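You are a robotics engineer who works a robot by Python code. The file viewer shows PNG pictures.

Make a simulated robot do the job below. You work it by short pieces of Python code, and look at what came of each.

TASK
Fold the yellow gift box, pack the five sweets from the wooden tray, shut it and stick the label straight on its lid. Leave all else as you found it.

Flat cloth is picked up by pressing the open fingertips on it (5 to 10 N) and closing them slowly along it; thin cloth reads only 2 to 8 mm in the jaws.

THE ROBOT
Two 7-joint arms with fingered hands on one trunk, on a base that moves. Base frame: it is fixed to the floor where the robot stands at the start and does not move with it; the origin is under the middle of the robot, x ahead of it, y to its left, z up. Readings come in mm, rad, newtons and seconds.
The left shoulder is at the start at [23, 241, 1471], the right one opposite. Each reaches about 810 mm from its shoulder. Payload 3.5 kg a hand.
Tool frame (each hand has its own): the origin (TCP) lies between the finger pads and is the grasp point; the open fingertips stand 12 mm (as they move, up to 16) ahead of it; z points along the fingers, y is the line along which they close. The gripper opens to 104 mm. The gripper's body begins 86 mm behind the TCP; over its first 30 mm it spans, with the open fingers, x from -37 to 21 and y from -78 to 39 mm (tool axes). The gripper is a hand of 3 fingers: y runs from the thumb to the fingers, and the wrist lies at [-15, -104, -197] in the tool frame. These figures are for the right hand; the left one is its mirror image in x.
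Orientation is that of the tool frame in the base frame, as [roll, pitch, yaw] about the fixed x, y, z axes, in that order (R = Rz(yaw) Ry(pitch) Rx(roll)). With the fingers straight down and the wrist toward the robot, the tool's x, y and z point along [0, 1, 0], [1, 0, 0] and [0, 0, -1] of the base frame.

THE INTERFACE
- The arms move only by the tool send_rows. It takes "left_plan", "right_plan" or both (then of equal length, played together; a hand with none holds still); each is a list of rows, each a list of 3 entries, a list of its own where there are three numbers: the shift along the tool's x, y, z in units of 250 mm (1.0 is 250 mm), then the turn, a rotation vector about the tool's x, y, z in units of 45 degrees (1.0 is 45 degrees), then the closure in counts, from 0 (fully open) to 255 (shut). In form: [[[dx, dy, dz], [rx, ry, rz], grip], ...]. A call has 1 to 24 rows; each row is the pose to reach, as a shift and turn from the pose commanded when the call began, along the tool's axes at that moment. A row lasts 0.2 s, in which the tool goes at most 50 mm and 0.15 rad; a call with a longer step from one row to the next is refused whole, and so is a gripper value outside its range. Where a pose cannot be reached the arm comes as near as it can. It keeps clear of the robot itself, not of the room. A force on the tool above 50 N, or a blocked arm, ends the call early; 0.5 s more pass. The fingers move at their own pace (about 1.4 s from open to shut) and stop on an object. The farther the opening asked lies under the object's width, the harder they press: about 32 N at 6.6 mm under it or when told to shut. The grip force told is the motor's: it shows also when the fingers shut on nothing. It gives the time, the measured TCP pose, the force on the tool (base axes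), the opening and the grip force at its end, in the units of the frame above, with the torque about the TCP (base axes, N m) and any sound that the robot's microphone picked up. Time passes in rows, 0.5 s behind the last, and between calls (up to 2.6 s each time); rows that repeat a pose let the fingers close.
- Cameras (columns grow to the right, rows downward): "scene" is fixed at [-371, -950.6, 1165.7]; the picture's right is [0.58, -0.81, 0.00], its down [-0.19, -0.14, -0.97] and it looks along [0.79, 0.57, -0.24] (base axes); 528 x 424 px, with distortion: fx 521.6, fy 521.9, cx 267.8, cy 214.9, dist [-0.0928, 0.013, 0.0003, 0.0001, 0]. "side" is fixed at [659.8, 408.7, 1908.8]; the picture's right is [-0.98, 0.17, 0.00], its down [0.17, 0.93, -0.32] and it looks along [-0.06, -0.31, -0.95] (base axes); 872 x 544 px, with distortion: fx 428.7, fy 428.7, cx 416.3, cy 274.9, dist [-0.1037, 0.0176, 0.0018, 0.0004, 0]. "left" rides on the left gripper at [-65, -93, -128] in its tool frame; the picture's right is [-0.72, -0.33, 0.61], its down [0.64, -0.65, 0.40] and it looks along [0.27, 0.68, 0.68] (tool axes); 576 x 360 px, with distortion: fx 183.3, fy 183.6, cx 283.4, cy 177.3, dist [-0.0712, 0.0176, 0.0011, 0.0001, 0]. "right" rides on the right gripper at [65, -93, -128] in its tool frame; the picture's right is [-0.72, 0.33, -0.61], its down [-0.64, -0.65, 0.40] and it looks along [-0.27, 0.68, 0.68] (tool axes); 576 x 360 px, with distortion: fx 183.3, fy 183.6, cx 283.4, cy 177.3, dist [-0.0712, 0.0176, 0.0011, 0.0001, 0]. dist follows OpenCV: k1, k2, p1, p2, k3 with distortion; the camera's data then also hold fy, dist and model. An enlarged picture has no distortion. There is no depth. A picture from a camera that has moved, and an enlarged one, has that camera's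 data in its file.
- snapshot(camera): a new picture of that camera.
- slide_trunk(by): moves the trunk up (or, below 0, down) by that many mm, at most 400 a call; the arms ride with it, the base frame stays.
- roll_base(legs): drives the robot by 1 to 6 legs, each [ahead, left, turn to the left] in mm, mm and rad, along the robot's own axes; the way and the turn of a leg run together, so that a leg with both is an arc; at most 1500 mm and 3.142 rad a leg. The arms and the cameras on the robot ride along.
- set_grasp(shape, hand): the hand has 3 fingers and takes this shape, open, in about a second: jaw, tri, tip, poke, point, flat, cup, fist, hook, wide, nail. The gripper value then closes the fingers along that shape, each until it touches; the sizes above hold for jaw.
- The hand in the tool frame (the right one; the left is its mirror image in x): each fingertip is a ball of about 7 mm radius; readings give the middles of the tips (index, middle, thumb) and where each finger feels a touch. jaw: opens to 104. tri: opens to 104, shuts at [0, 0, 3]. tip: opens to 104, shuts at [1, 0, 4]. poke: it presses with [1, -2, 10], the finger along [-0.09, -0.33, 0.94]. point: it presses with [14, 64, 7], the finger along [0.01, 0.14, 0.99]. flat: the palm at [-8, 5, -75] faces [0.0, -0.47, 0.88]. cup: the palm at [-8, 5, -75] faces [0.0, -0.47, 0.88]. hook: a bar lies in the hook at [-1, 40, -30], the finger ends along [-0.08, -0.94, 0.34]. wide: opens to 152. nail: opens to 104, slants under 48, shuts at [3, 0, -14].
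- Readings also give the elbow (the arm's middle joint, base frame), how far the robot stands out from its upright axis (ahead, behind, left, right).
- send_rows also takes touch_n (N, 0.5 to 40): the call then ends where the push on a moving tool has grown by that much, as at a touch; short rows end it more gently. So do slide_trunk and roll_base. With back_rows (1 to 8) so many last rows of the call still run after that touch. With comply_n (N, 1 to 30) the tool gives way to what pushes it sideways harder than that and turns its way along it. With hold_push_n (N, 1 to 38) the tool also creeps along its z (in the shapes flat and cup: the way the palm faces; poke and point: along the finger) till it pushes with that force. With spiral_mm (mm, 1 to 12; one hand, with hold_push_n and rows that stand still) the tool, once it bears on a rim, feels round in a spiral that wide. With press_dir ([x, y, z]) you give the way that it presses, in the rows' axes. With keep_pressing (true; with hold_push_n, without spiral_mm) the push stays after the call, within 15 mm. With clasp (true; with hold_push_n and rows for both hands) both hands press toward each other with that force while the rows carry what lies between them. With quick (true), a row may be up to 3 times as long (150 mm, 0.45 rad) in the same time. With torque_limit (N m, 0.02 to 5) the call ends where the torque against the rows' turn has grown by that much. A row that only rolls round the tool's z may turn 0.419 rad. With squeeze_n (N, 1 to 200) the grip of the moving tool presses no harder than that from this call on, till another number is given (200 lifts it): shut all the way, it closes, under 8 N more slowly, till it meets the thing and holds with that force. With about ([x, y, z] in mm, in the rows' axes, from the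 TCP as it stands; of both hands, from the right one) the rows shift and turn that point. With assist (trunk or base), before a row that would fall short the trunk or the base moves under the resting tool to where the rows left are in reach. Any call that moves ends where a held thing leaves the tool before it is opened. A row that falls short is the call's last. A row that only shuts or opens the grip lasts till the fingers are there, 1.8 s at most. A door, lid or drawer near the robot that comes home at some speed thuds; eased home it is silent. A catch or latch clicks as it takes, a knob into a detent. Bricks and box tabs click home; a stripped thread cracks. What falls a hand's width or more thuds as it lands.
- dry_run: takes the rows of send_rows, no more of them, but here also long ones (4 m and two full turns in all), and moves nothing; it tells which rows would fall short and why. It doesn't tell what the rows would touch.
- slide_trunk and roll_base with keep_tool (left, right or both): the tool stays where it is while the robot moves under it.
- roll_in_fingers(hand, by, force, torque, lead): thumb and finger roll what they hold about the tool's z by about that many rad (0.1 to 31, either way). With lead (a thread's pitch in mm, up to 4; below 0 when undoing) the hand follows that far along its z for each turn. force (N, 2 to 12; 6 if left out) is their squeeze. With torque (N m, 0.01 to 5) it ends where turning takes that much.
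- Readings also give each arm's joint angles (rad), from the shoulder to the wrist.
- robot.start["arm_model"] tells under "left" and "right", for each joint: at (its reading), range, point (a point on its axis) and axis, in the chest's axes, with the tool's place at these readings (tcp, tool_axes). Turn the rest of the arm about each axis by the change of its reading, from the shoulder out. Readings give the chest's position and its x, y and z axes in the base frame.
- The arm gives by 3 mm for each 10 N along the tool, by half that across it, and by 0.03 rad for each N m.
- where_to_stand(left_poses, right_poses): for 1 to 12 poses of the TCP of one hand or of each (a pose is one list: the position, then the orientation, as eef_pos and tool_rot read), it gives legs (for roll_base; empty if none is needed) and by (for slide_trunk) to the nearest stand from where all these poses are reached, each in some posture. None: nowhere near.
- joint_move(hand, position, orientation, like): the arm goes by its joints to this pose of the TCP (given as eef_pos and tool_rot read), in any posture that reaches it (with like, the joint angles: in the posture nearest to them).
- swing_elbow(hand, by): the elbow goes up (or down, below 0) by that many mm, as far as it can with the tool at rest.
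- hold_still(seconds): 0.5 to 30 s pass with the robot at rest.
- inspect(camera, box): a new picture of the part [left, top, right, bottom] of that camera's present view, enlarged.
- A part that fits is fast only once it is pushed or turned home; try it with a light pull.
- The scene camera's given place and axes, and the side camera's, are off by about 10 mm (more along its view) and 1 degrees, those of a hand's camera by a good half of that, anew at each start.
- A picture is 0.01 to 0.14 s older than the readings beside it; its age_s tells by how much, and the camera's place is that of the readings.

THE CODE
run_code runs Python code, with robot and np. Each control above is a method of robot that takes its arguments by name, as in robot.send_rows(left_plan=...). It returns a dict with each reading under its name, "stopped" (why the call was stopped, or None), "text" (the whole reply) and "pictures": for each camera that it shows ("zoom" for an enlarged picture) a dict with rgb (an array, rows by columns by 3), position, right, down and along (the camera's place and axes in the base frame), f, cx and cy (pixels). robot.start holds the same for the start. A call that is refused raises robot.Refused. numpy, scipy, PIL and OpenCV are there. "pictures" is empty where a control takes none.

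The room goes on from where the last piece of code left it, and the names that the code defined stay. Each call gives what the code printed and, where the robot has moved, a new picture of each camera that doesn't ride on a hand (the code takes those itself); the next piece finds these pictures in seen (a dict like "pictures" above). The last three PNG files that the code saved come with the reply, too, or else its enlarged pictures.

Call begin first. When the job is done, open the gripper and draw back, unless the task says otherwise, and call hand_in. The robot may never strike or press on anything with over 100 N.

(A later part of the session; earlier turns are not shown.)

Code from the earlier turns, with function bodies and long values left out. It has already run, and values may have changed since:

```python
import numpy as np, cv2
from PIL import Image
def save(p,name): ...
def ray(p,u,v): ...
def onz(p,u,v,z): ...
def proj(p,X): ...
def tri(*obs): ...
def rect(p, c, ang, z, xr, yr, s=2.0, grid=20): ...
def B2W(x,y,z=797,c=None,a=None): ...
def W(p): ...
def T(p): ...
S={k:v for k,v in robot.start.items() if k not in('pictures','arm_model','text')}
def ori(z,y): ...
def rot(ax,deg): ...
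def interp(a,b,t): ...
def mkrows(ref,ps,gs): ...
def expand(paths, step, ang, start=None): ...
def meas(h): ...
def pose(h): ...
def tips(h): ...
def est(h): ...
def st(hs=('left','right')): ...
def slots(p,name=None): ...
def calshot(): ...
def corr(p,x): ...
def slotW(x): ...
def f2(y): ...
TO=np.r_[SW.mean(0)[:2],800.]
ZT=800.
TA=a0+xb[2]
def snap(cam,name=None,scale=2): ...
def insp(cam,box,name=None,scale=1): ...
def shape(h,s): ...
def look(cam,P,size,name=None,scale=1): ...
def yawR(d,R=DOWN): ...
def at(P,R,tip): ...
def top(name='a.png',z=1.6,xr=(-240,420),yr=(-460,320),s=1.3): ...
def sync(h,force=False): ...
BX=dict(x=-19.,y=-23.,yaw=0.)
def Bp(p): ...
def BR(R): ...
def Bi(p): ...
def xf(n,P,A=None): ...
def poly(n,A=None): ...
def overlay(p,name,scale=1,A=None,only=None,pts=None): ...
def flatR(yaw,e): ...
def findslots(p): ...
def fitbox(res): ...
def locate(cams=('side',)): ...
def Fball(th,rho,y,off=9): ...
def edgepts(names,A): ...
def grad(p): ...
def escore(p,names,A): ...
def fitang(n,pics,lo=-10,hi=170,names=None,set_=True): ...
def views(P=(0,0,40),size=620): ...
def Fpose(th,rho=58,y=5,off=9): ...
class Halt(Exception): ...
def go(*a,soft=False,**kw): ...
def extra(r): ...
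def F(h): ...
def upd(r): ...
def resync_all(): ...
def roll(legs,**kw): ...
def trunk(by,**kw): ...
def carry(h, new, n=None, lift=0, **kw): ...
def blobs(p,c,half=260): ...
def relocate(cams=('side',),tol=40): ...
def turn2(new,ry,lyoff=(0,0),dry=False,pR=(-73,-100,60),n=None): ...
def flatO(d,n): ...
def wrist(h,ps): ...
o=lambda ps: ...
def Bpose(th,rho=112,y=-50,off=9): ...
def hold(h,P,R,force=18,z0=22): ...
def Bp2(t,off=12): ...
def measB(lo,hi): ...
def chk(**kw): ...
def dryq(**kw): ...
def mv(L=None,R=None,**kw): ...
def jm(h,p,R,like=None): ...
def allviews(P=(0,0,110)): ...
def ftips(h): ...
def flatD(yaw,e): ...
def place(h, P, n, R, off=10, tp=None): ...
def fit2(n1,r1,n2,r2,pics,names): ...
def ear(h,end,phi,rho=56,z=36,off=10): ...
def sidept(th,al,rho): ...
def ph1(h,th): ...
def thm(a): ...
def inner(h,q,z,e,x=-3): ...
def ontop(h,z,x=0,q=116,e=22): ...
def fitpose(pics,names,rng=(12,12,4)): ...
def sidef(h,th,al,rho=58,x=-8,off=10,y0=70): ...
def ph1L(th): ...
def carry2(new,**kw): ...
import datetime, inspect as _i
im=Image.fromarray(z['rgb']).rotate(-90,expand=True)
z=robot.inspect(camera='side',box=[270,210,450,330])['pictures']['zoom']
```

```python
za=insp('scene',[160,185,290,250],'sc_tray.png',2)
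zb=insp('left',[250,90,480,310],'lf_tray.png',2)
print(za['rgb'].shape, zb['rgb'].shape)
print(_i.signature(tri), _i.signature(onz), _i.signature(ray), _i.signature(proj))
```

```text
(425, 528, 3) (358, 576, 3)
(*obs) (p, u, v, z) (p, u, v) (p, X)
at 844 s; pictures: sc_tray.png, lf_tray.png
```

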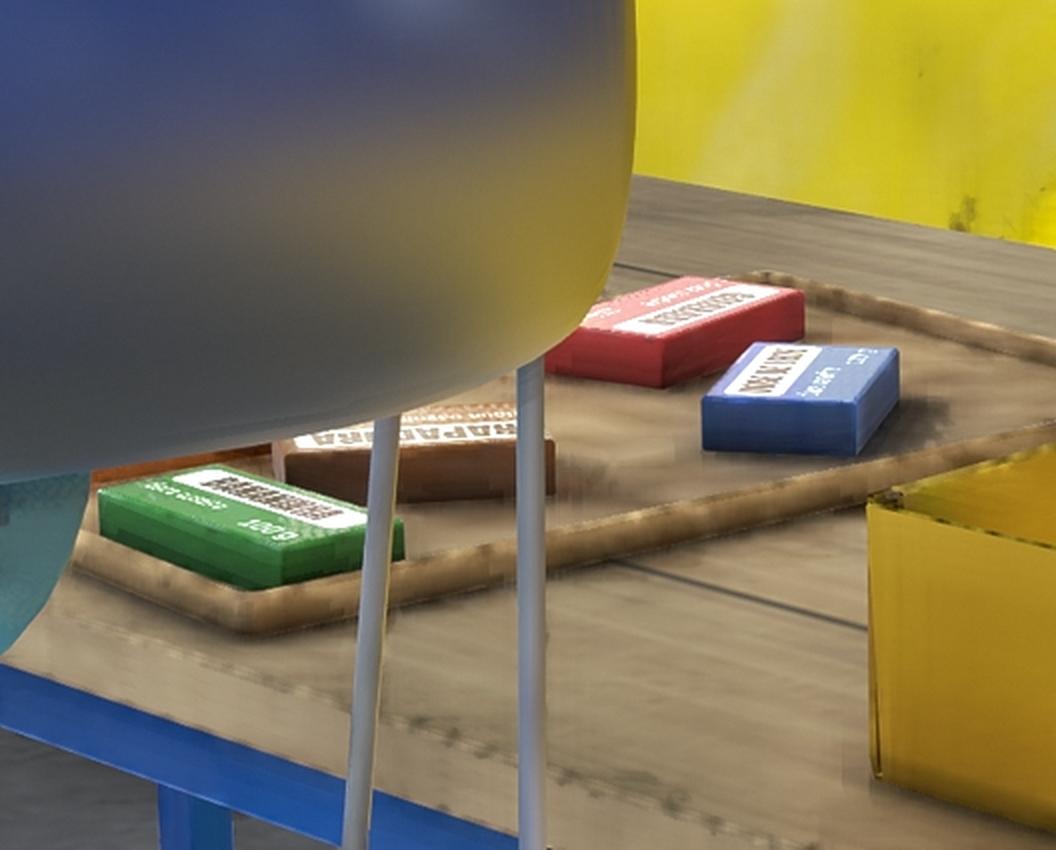

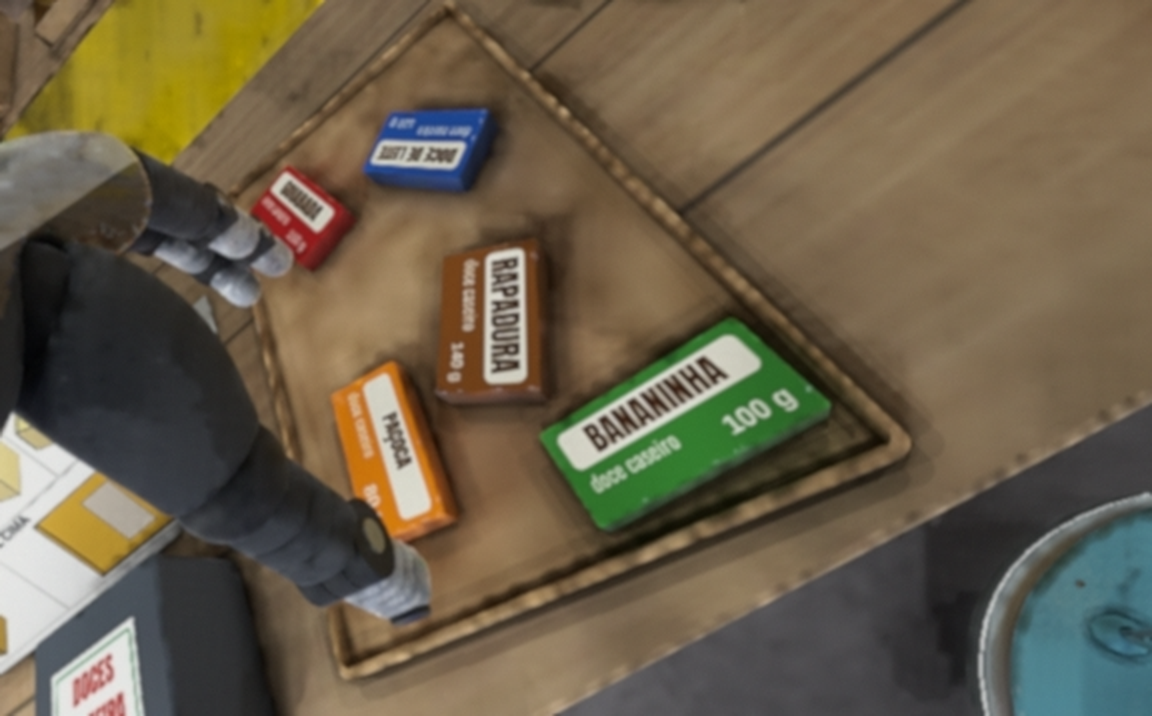

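```python
def tr2(a,b,s=2.0):
    r=tri((za,a[0]/s-0.25,a[1]/s-0.25),(zb,b[0]/s-0.25,b[1]/s-0.25))
    return r
for n,a,b in [('g nl',(98,490),(605,530)),('g nr',(284,548),(831,409)),('g fr',(403,518),(735,318)),('g fl',(215,464),(541,436)),
              ('b nl',(702,395),(364,167)),('b nr',(856,401),(464,173)),('b fr',(900,346),(489,110)),('b fl',(756,342),(392,110)),
              ('r nr',(662,339),(346,209)),('r fr',(805,291),(288,168)),('tray nr',(245,597),(903,440)),('br nr',(285,452),(541,392)),('br fr',(553,438),(536,239))]:
    r=tr2(a,b)
    X=r[0] if isinstance(r,tuple) else r
    print(n,np.round(T(X),1), r[1:] if isinstance(r,tuple) else '')
# thickness from the scene picture: vertical edges
for n,a,b in [('g',(284,548),(284,592)),('g2',(98,490),(99,536)),('blue',(856,401),(856,455)),('red',(662,339),(662,387)),('brown',(553,438),(553,494))]:
    pass
    
zs=insp('side',[270,210,450,330],None,1) if False else None
```

```text
g nl [-111.4  449.7   21.3] ([0.6, 0.6],)
g nr [-115.3  352.8   21. ] ([1.2, 1.2],)
g fr [-69.3 350.   22. ] ([0.4, 0.4],)
g fl [-64.4 448.5  21.3] ([0.1, 0.1],)
b nl [165.1 440.8  15.9] ([14.0, 14.0],)
b nr [142.4 375.7   4.9] ([19.4, 19.4],)
b fr [136.4 341.8  34.1] ([13.3, 13.3],)
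b fl [150.7 398.8  46.3] ([15.2, 15.2],)
r nr [155.  465.8  23.7] ([0.7, 0.7],)
r fr [253.5 489.1  21.6] ([2.2, 2.2],)
tray nr [-135.   344.6   11.9] ([0.7, 0.7],)
br nr [-47.2 434.8  24.3] ([0.7, 0.7],)
br fr [ 25.8 384.5  24.1] ([0.6, 0.6],)
at 844 s; pictures: none, as the robot has not moved
```

```python
zs=insp('side',[270,210,450,330],'tmp.png',1)
def cornersT(p,pts,z,s=1.0):
    return np.array([T(onz(p,u/s-(0.25 if s==2 else 0),v/s-(0.25 if s==2 else 0),ZT+z)) for u,v in pts])
def rectfit(C):
    c=C.mean(0); e=[C[(i+1)%4]-C[i] for i in range(4)]
    a=(e[0]-e[2])/2; b=(e[1]-e[3])/2
    if np.linalg.norm(a)<np.linalg.norm(b): a,b=b,a
    an=(np.degrees(np.arctan2(a[1],a[0]))+90)%180-90
    bn=(np.degrees(np.arctan2(b[1],b[0])))%180-90
    return np.round(c,1), round(np.linalg.norm(a),1), round(np.linalg.norm(b),1), round(an,1), round(bn,1)
print('left cam')
print('green',rectfit(cornersT(zb,[(605,530),(831,409),(735,318),(541,436)],21.5,2)))
print('brown',rectfit(cornersT(zb,[(436,393),(541,392),(536,239),(442,258)],24,2)))
print('blue',rectfit(cornersT(zb,[(364,167),(464,173),(489,110),(392,110)],26,2)))
print('side cam')
print('green',rectfit(cornersT(zs,[(670,91),(747,91),(747,246),(668,244)],21.5)))
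print('brown',rectfit(cornersT(zs,[(516,148),(641,219),(592,293),(467,217)],24)))
print('orange',rectfit(cornersT(zs,[(528,318),(686,334),(676,419),(515,401)],22)))
print('blue',rectfit(cornersT(zs,[(349,96),(396,164),(278,237),(226,169)],26)))
print('red',rectfit(cornersT(zs,[(139,320),(305,281),(325,369),(156,410)],24)))
a=rect(zb,TO,TA,ZT+23,(-170,290),(290,630),2.0); b=rect(zs,TO,TA,ZT+23,(-170,290),(290,630),2.0)
print(type(a))
a=a if isinstance(a,Image.Image) else Image.fromarray(a); b=b if isinstance(b,Image.Image) else Image.fromarray(b)
im=Image.new('RGB',(a.width*2,a.height)); im.paste(a,(0,0)); im.paste(b,(a.width,0)); im.save('rect_tray.png')
```

```text
left cam
green (array([-90.6, 400.6,  21.5]), np.float64(97.5), np.float64(47.3), np.float64(87.2), np.float64(86.9))
brown (array([  5.4, 433.5,  24. ]), np.float64(87.7), np.float64(57.6), np.float64(-34.5), np.float64(-35.4))
blue (array([150. , 390.5,  26. ]), np.float64(87.2), np.float64(50.4), np.float64(32.2), np.float64(33.8))
side cam
green (array([-88.9, 402.4,  21.5]), np.float64(101.4), np.float64(47.6), np.float64(86.9), np.float64(86.8))
brown (array([  5.7, 433.3,  24. ]), np.float64(89.6), np.float64(54.2), np.float64(-34.3), np.float64(-34.3))
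orange (array([-19.9, 527.3,  22. ]), np.float64(94.5), np.float64(51.8), np.float64(-8.8), np.float64(-9.3))
blue (array([150.8, 393.7,  26. ]), np.float64(84.8), np.float64(55.1), np.float64(31.9), np.float64(33.8))
red (array([196.7, 504.5,  24. ]), np.float64(99.5), np.float64(56.7), np.float64(11.9), np.float64(12.7))
<class 'numpy.ndarray'>
at 846 s; pictures: tmp.png, rect_tray.png
```

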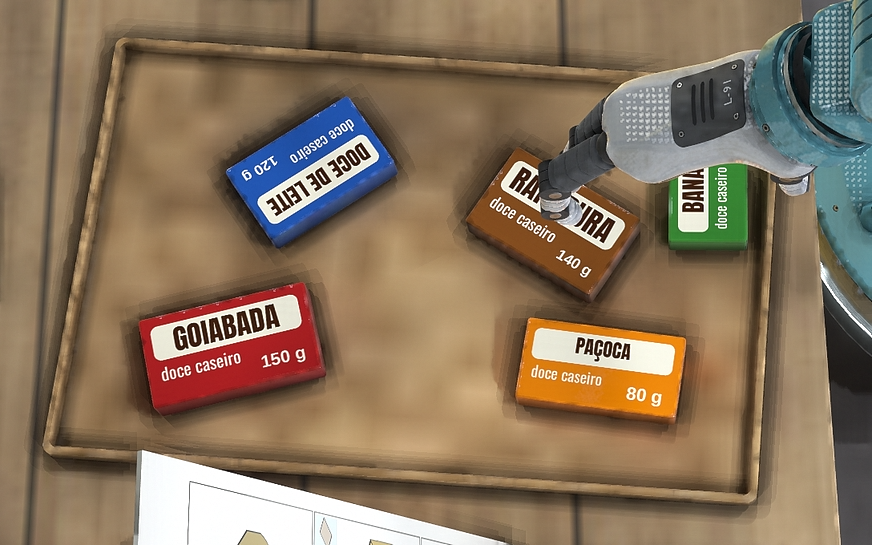

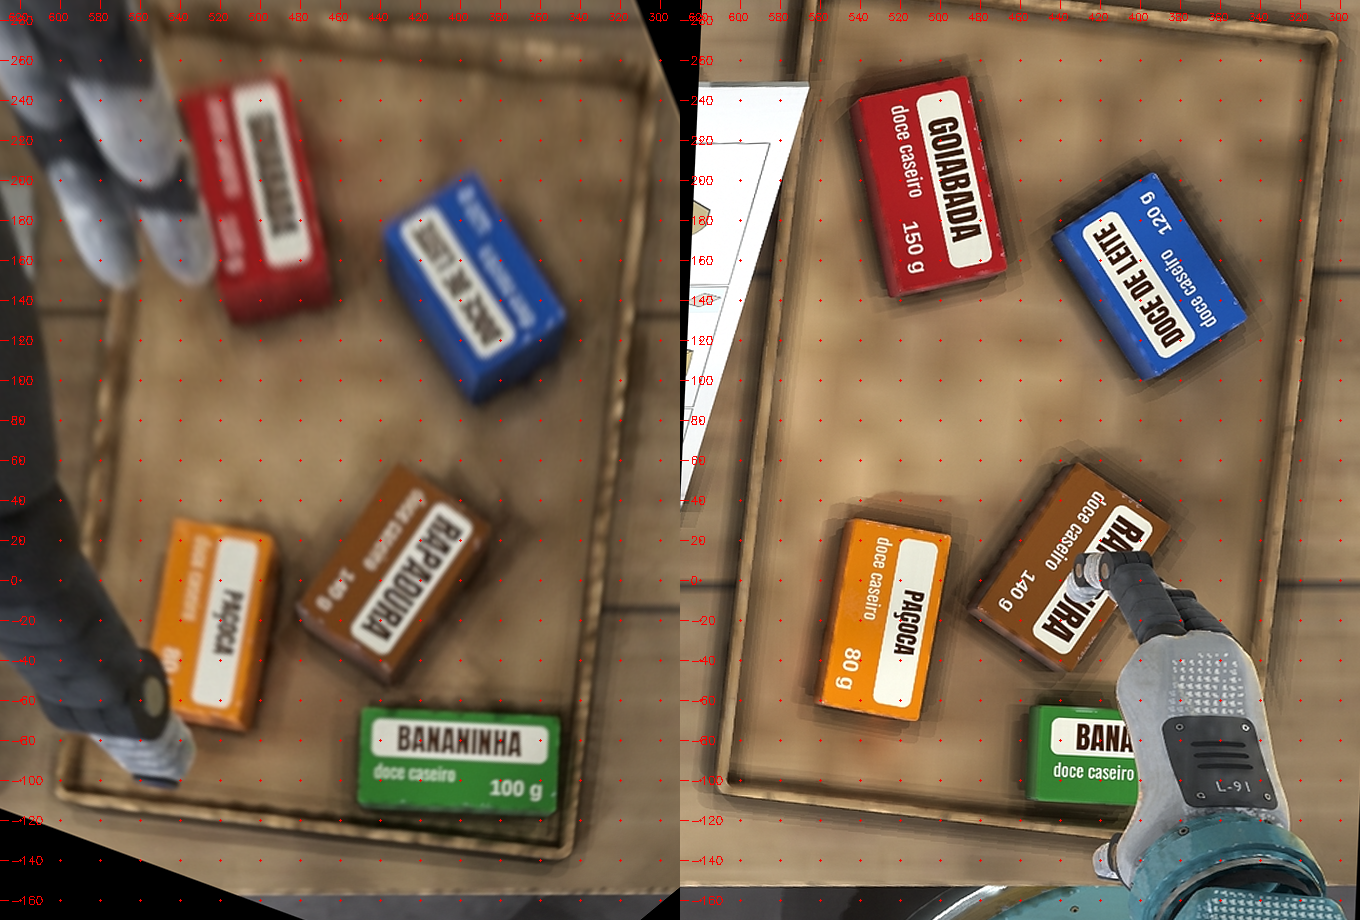

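```python
SW={'blue':dict(c=(150,392),a=33,l=86,w=52,top=26),'brown':dict(c=(5.5,433),a=-34.5,l=89,w=54,top=24),
    'red':dict(c=(198,503),a=12,l=99,w=55,top=24),'orange':dict(c=(-21,527),a=-9,l=94,w=48,top=22),'green':dict(c=(-90,401),a=87,l=98,w=47,top=21.5)}
jm('right',np.array([-130,-300,260.]),yawR(20),like=[-0.15,0.55,0.7,1.7,1.0,-1.5,-0.8])
mv(L=[(np.array([-30,440,240.]),yawR(-20))])
roll([[0,-45,0]])
trunk(-65)
st(); print(T(S['chest position']), S['robot x, y, heading'],S['left_joint angles'],S['right_joint angles'])
def chk(p,yaw,h='left'):
    p0,R0=pose(h); R=yawR(yaw)
    kw={'L' if h=='left' else 'R':[(np.array(p,float),R)]}
    try:
        return dryq(**kw)
    except Exception as e: return 'ERR '+str(e)[:200]
print(chk((150,392,22),-57))
print(chk((5,433,22),55))
print(chk((198,503,18),12))
print(chk((-21,527,18),-9))
print(chk((-90,401,22),-3))
print(chk(Bp(5,-68,20),-90))
print(chk(Bp(5,68,20),-90))
print(chk(Bp(5,0,20),0))
```

```text
R p [-129.6 -300.3  259.3] z [ 0. -0. -1.] y [0.94 0.34 0.  ] F [ 0.1 -0.2  0.4] gap 97.3 gf 0.1 elbz 380.0 
[-0.721, 0.908, 0.965, 2.182, 1.424, -1.264, -0.319]
chest [-401.6  116.5  513.9] [195.2, -270.6, -0.141] None
chest [-388.3  116.3  448.9] None
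L p [-33.  396.2 176.5] z [ 0. -0. -1.] y [ 0.94 -0.34  0.  ] F [ 0.1  0.1 -0.2] gap 94.3 gf 0.0 elbz 235.0 
R p [-130.4 -345.6  194.8] z [ 0. -0. -1.] y [0.94 0.34 0.  ] F [-0.1  0.3  0.1] gap 97.3 gf 0.0 elbz 278.0 
[-388.3  116.3  448.9] [195.2, -270.7, -0.141] [0.098, 0.791, 0.052, 2.391, 0.833, -1.518, 0.241] [-0.536, 0.789, 0.963, 2.21, 1.377, -1.431, -0.365]
None
None
None
None
None
Traceback (most recent call last):
  File "code93", line 19, in <module>
    print(chk(Bp(5,-68,20),-90))
              ~~^^^^^^^^^^
TypeError: Bp() takes 1 positional argument but 3 were given
at 859 s; pictures: scene, side
```

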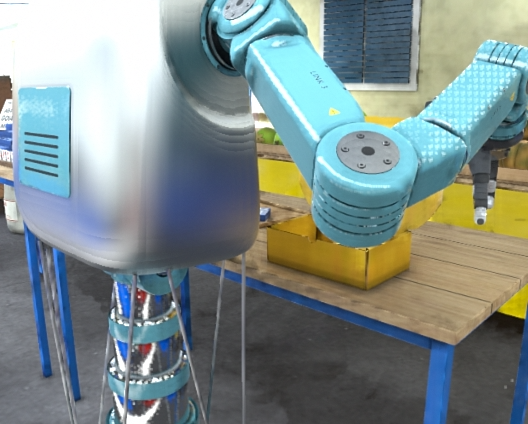

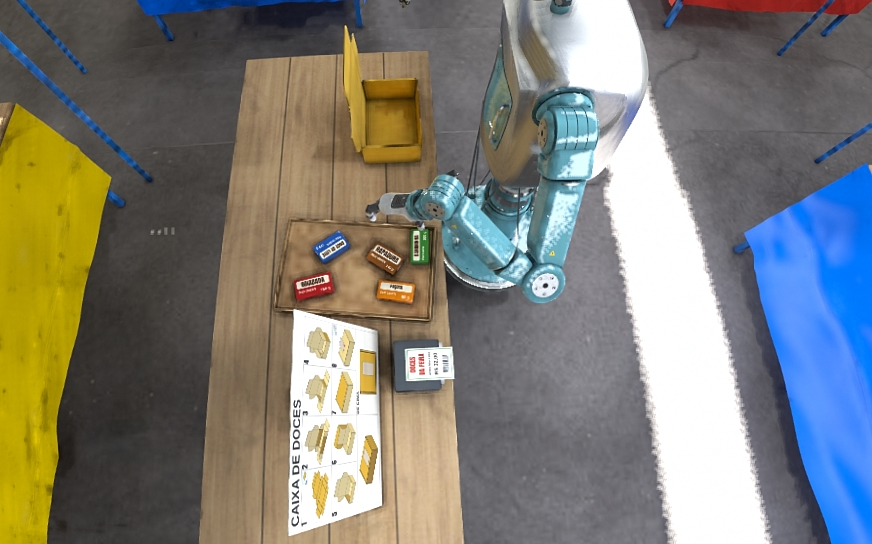

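```python
print('far',chk((600,392,22),-57))
print(chk(Bp([5,-68,20]),-90))
print(chk(Bp([5,68,20]),-90))
print(chk(Bp([5,0,20]),0))
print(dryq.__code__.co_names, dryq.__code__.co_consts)
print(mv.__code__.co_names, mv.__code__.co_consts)
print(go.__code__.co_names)
```

```text
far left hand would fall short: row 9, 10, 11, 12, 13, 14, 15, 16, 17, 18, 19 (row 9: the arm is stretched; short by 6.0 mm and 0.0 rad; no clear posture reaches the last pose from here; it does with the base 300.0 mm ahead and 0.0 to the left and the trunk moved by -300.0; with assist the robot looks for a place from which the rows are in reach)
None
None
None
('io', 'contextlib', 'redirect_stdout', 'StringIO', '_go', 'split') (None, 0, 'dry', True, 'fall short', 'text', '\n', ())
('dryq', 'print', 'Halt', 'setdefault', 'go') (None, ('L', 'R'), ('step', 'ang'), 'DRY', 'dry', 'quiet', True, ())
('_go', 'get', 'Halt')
at 862 s; pictures: scene, side
```

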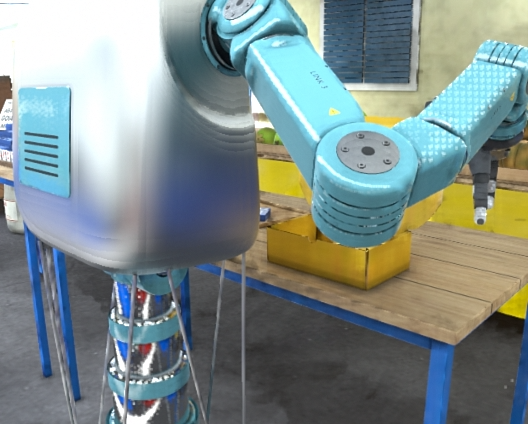

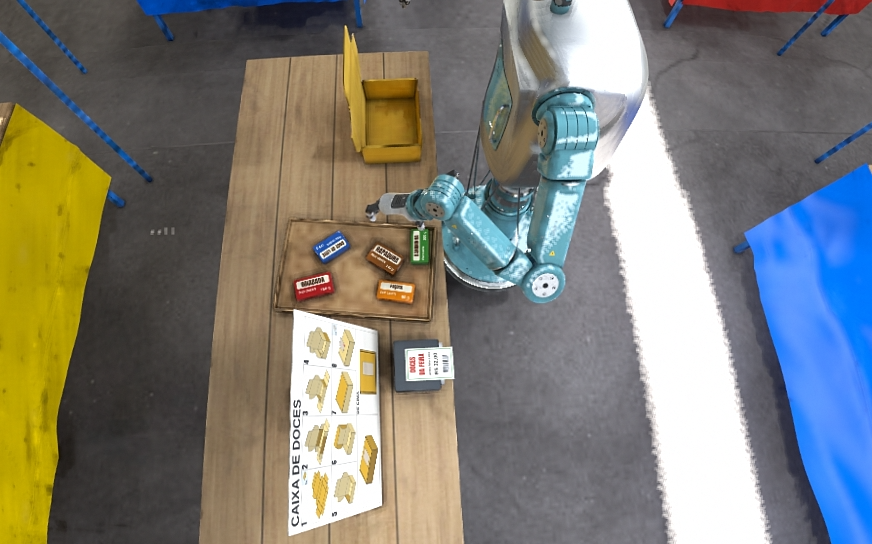

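```python
def over(n,yaw,grip,z=75,dx=0,dy=0):
    c=SW[n]['c']; p0,R0=pose('left')
    P=np.array([c[0]+dx,c[1]+dy,z],float)
    mv(L=[(np.array([P[0],P[1],max(130,z)]),yawR(yaw),grip),(P,yawR(yaw),grip)],hold=2)
    print(np.round(tips('left'),1), S['left_finger_gap'])
over('blue',-57,62,z=55)
st()
z1=look('left',np.array([150,392,26.]),120,'l1.png',1.5)
z2=look('scene',np.array([150,392,40.]),60,'l2.png',1.5)
```

```text
[[171.5 349.3  50.3]
 [185.  357.6  50.2]
 [124.8 430.7  51.6]] 80.9
L p [150.9 391.3  54.8] z [-0.  0. -1.] y [ 0.55 -0.84 -0.  ] F [ 0.3  0.2 -0.2] gap 80.9 gf 0.1 elbz 255.0 
R p [-130.5 -345.2  194.6] z [ 0. -0. -1.] y [0.94 0.34 0.  ] F [ 0.5 -0.4 -0.2] gap 97.3 gf 0.0 elbz 278.0
at 869 s; pictures: scene, side, l1.png, l2.png
```

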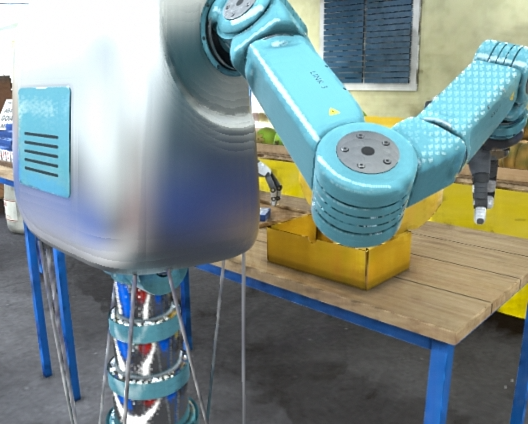

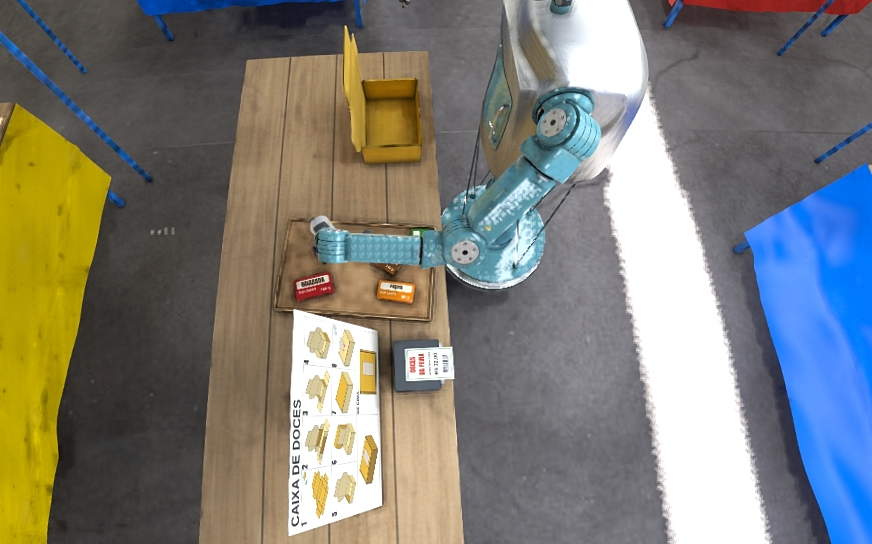

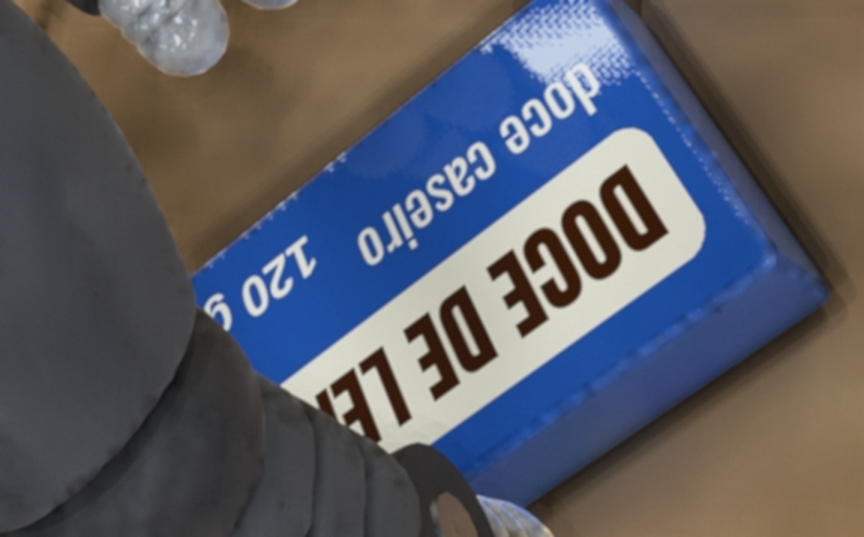

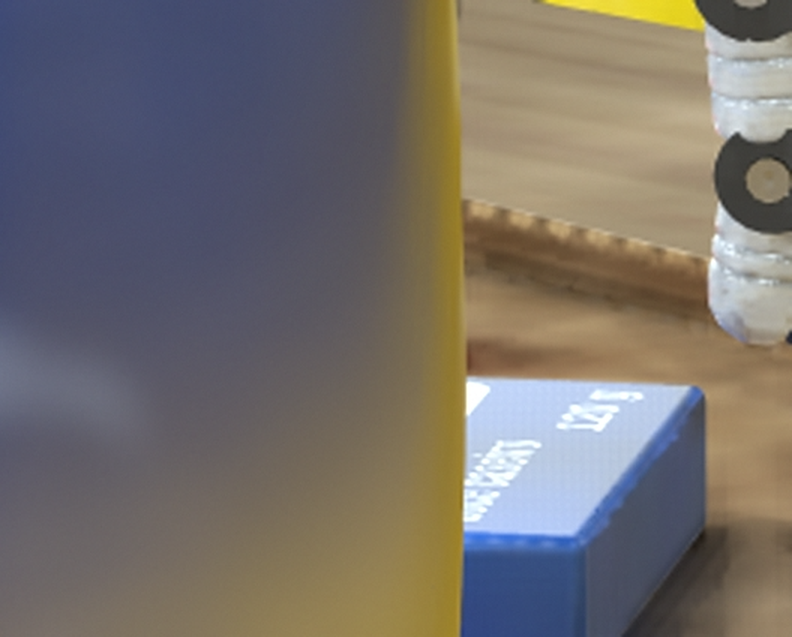

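```python
def grab(z=19,sq=10,up=60):
    p0,R0=pose('left')
    go(L=[(np.array([p0[0],p0[1],z]),R0)],touch_n=4,quiet=True,step=10)
    print('down',np.round(meas('left')[0],1),np.round(F('left'),1),S['stopped'])
    go(L=[(None,None,255)],squeeze_n=sq,hold=3,quiet=True)
    print('gap',S['left_finger_gap'],'gf',S['left_grasp_force'],np.round(tips('left'),1).tolist(),np.round(F('left'),1))
    p0,R0=pose('left')
    go(L=[(np.array([p0[0],p0[1],up]),R0)],step=12,hold=2,quiet=True)
    print('gap',S['left_finger_gap'],'gf',S['left_grasp_force'],np.round(F('left'),1))
grab()
z1=snap('left','l1.png',1.5)
```

```text
down [149.6 390.4  17.2] [0.2 0.  0.1] None
gap 49.1 gf 10.3 [[160.7, 361.5, 13.0], [175.4, 370.7, 13.3], [130.7, 420.0, 14.6]] [ 0.2 -0.2  0.1]
gap 49.1 gf 10.3 [ 0.3  0.1 -0.8]
at 878 s; pictures: scene, side, l1.png
```

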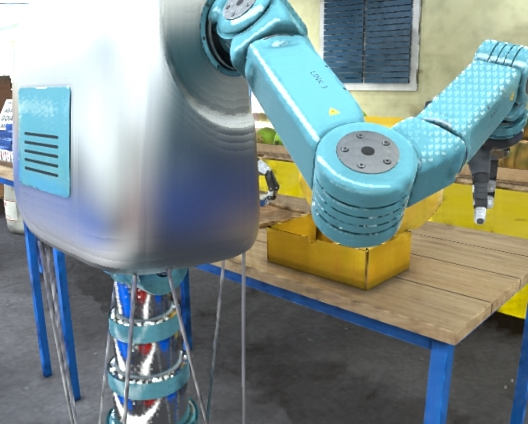

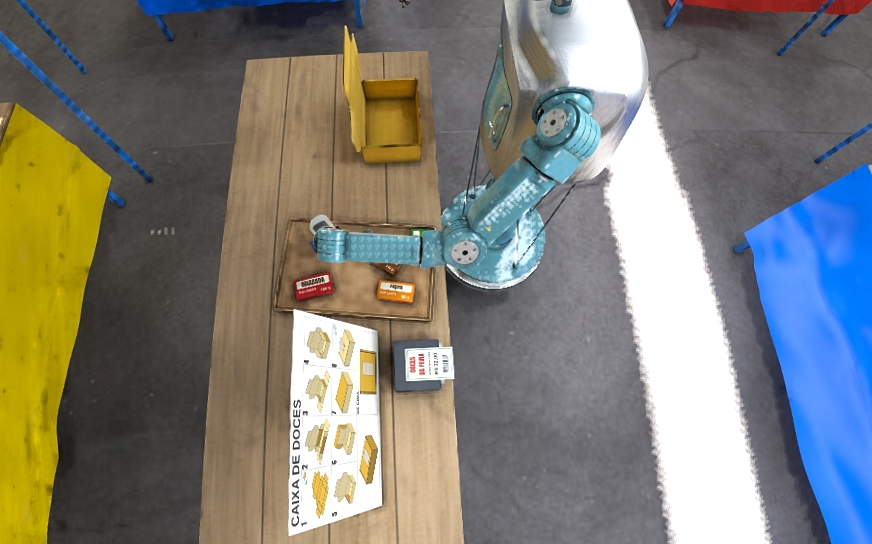

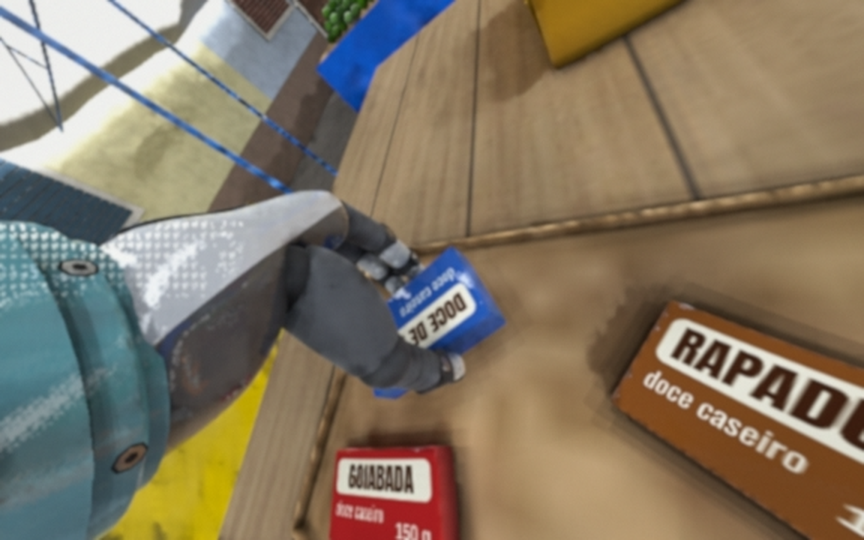

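```python
p0,R0=pose('left')
mv(L=[(np.array([p0[0],p0[1],110]),R0),(np.array([-15,300,135.]),yawR(-80))],step=30)
mv(L=[(Bp([5,-55,135.]),yawR(-90))],step=30,hold=2)
st()
z2=look('scene',Bp([5,-55,150.]),130,'l2.png',1.5)
z3=look('side',Bp([5,-55,100.]),150,'l3.png',1.2)
z1=snap('left','l1.png',1.5)
```

```text
L p [-16.4 -62.1 133.1] z [-0.  0. -1.] y [ 0. -1. -0.] F [-0.2 -0.6 -1.4] gap 48.9 gf 10.3 elbz 282.0 {'touch': [[-6.3, 25.6, 4.5], [10.7, 26.5, 3.0], [0.0, -30.0, 2.6]]}
R p [-130.4 -344.   195.4] z [-0. -0. -1.] y [ 0.94  0.34 -0.  ] F [-0.   0.3 -0.3] gap 97.3 gf 0.0 elbz 278.0
at 890 s; pictures: scene, side, l2.png, l3.png, l1.png
```

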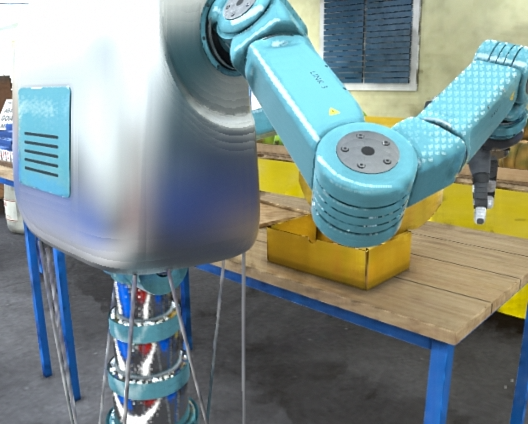

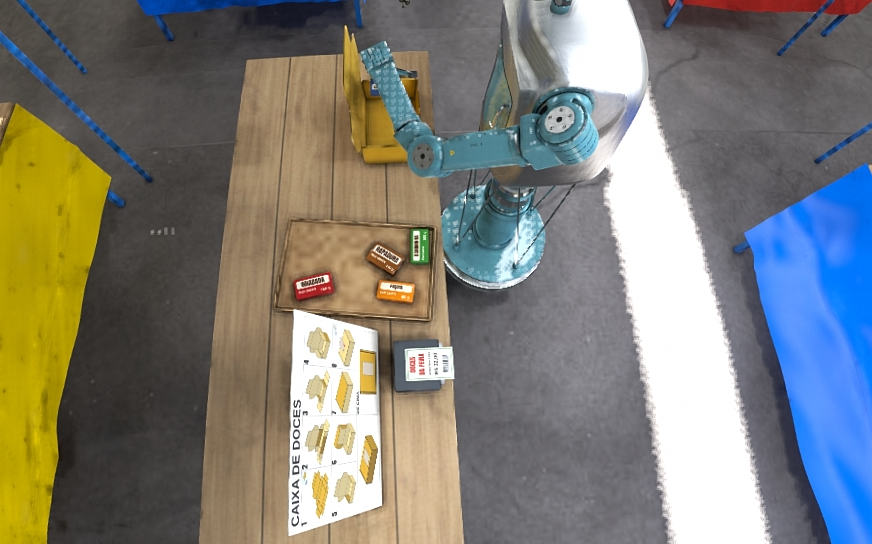

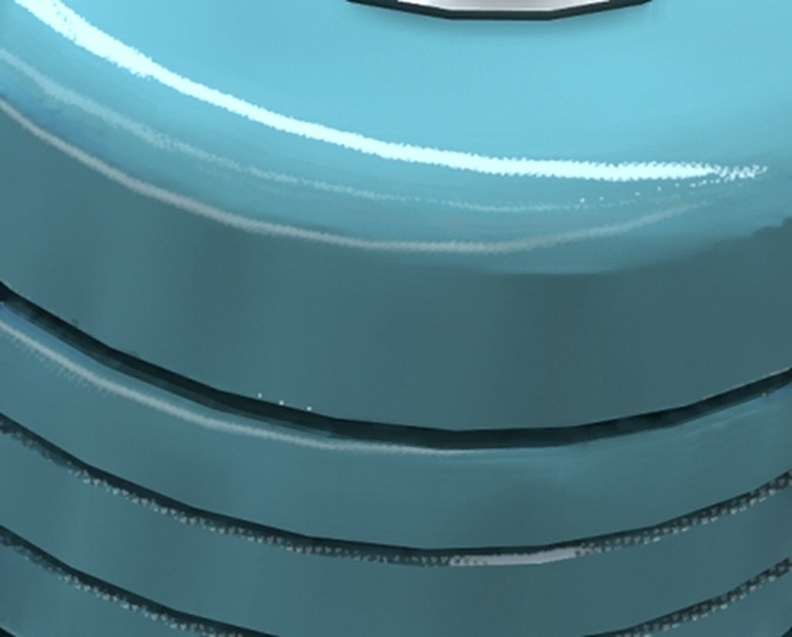

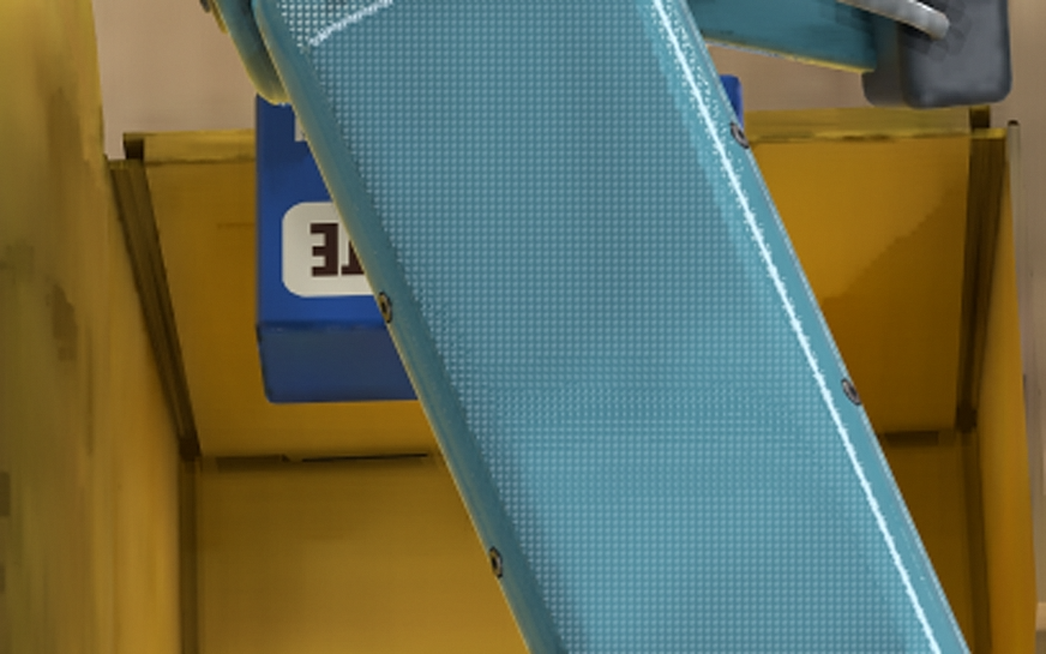

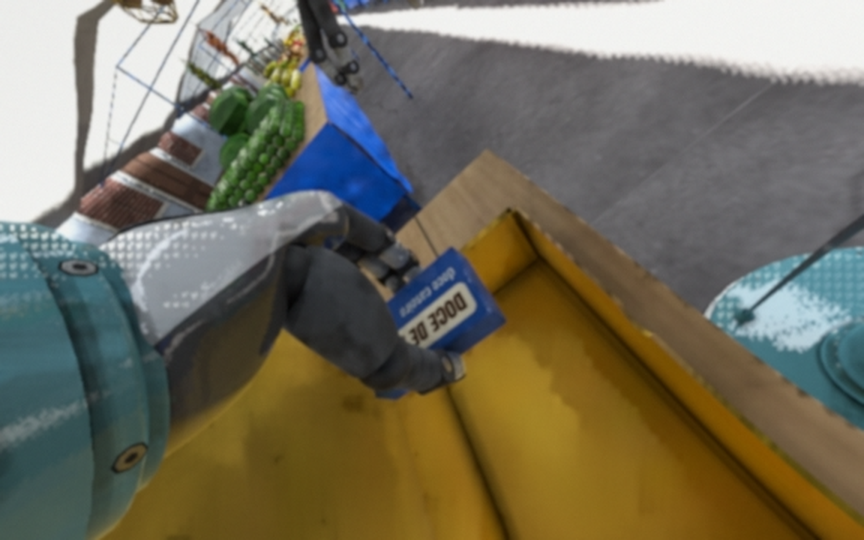

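```python
mv(R=[(np.array([-110,-330,330.]),yawR(45))],hold=1)
st()
z2=look('scene',Bp([5,-55,150.]),130,'l2.png',1.5)
z3=look('right',Bp([5,-55,150.]),130,'l3.png',1.5)
```

```text
L p [-16.2 -62.2 132.9] z [ 0. -0. -1.] y [ 0. -1.  0.] F [-0.5  0.3 -0.4] gap 49.5 gf 10.1 elbz 279.0 {'touch': [[-6.1, 25.1, 4.3], [12.2, 24.6, 3.3], [0.0, -29.6, 3.5]]}
R p [-110.4 -328.6  328.6] z [-0.  0. -1.] y [ 0.71  0.71 -0.  ] F [0.4 0.6 0.9] gap 97.3 gf 0.0 elbz 362.0
at 897 s; pictures: scene, side, l2.png, l3.png
```

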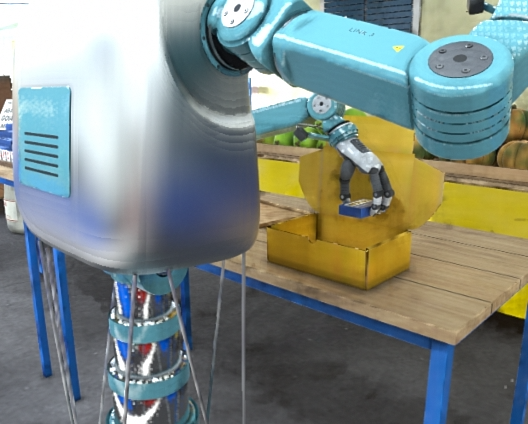

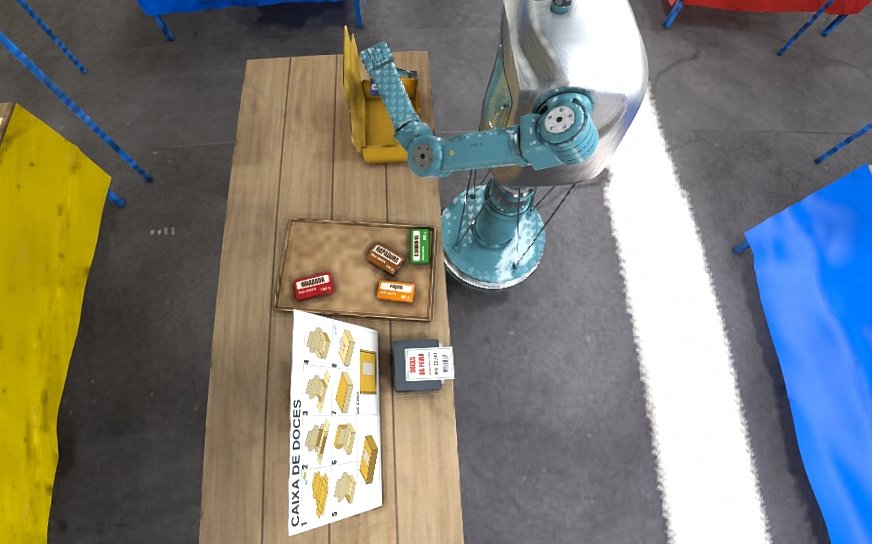

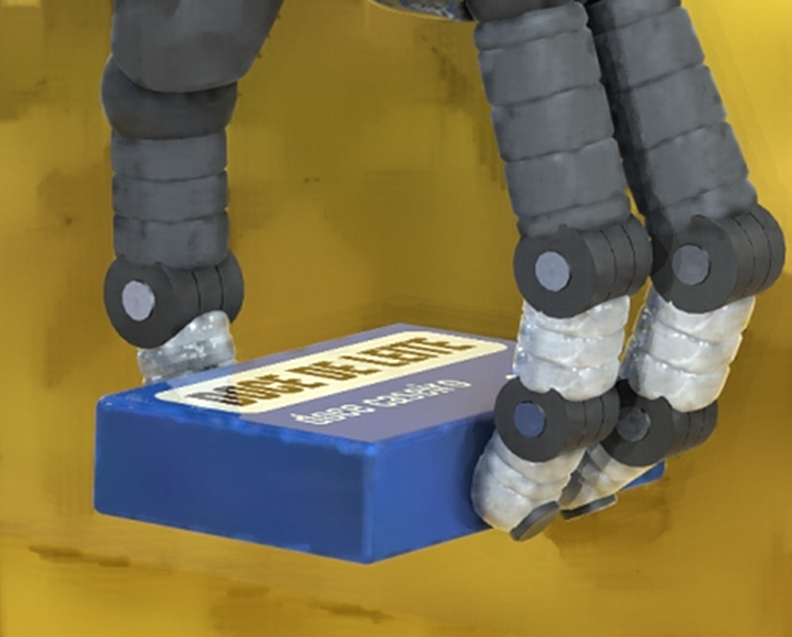

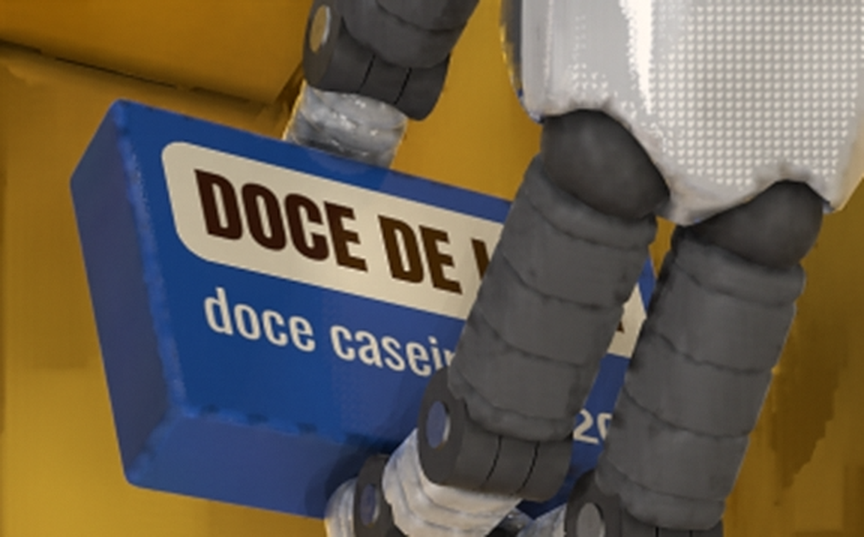

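```python
def put(P,yaw,zfast,zend,opengrip,up=135):
    R=yawR(yaw+BX['yaw'])
    mv(L=[(Bp([P[0],P[1],pose('left')[0][2]]),R)],step=20)
    go(L=[(Bp([P[0],P[1],zfast]),R)],step=15,quiet=True,touch_n=5)
    print('at',np.round(Bi(meas('left')[0]),1),np.round(F('left'),1),S['stopped'])
    if S['stopped']: return False
    go(L=[(Bp([P[0],P[1],zend]),R)],step=2.5,quiet=True,touch_n=2.5)
    print('at',np.round(Bi(meas('left')[0]),1),np.round(F('left'),1),S['stopped'])
    return True
def letgo(opengrip,up=135):
    p0,R0=pose('left')
    go(L=[(None,None,opengrip)],hold=2,quiet=True)
    print('gap',S['left_finger_gap'],np.round(F('left'),1))
    go(L=[(np.array([p0[0],p0[1],p0[2]+25]),R0)],step=8,quiet=True)
    go(L=[(np.array([p0[0],p0[1],up]),R0)],step=25,quiet=True)
ok=put((8,-58),-90,28,10,105)
z1=snap('left','l1.png',1.5)
z3=look('right',Bp([5,-70,50.]),200,'l3.png',1.5)
```

```text
at [  9.3 -58.7  30.6] [-0.4 -0.1 -1.1] None
L p [-11.6 -68.5  15.7] z [ 0. -0. -1.] y [ 0. -1.  0.] F [-0.  -0.5  1.2] gap 49.0 gf 10.5 elbz 285.0 {'touch': [[-5.8, 24.7, 4.1], [12.1, 25.2, 2.8], [0.3, -29.4, 2.6]]}
STOPPED stopped in row 8 (left hand): the force on the tool changed by as much as was asked; the commanded pose now lies on the row's line, as far along as the tool got
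at [  8.5 -59.   15.7] [-0.  -0.5  1.2] stopped in row 8 (left hand): the force on the tool changed by as much as was asked; the commanded pose now lies on the row's line, as far along as the tool got
at 909 s; pictures: scene, side, l1.png, l3.png
```

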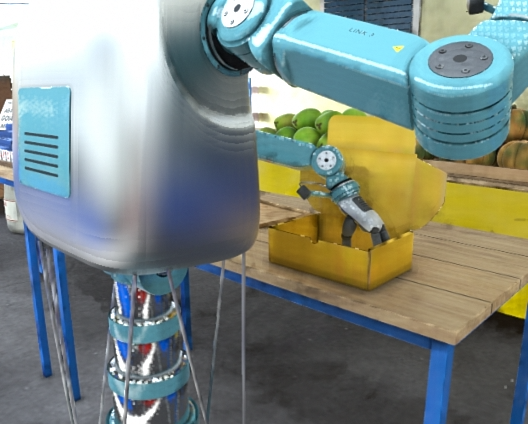

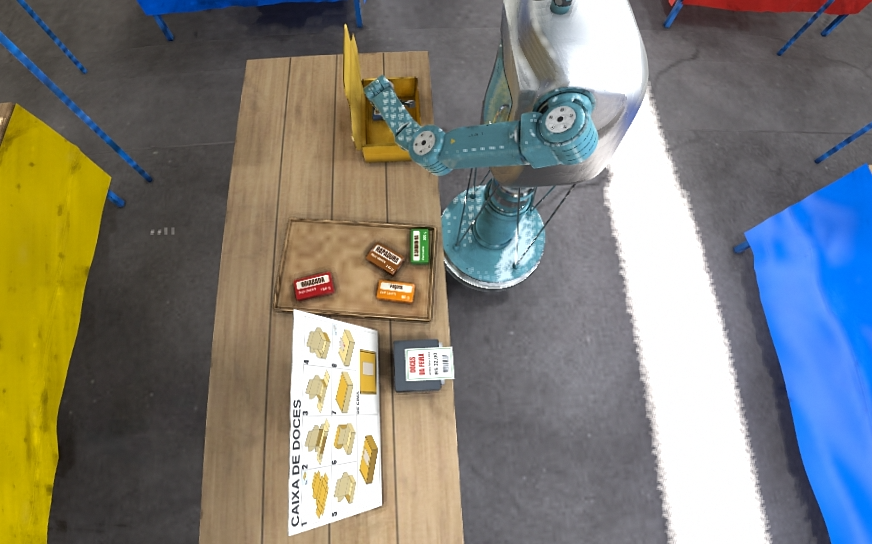

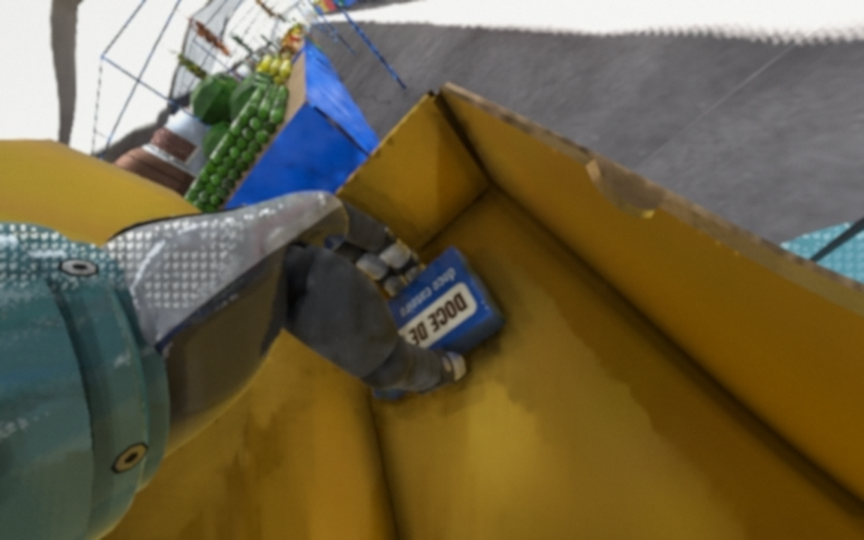

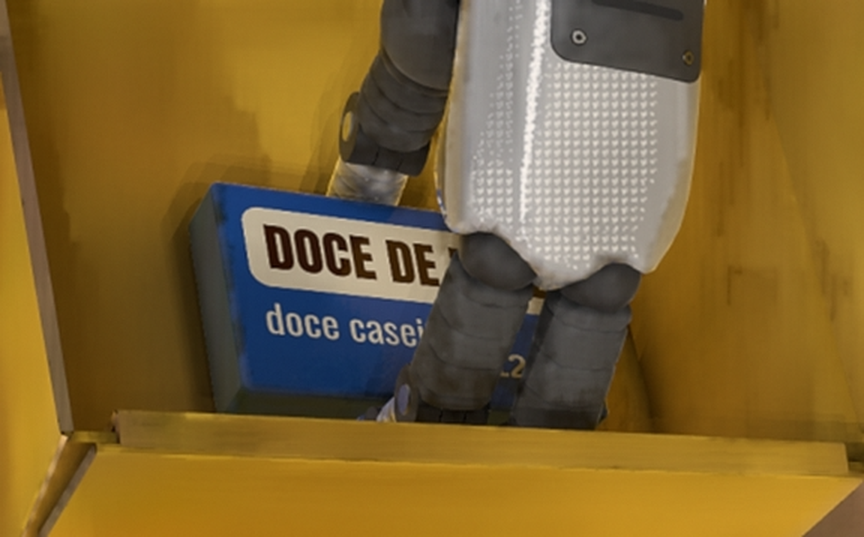

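```python
p0,R0=pose('left')
go(L=[(p0+np.array([0,1.5,0.5]),R0,116)],hold=2,quiet=True,soft=True)
print(S['left_finger_gap'],F('left'))
go(L=[(p0+np.array([0,2,25]),R0)],step=8,quiet=True)
go(L=[(p0+np.array([0,15,120]),R0)],step=25,quiet=True)
mv(L=[(np.array([-30,300,140.]),yawR(-30),60)],step=40)
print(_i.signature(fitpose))
pics=[look('side',Bp([0,0,40.]),330),look('scene',Bp([0,0,60.]),330),look('right',Bp([0,0,40.]),330)]
print(fitpose(pics,['L','R','F','base'],(12,12,3)))
print(BX)
overlay(pics[0],'o1.png',1.2); overlay(pics[2],'o2.png',1.5)
```

```text
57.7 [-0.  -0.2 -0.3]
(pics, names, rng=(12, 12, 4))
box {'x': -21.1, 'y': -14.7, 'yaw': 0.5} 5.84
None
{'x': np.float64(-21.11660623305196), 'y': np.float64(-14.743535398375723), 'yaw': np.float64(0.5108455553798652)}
at 922 s; pictures: scene, side, o1.png, o2.png
```

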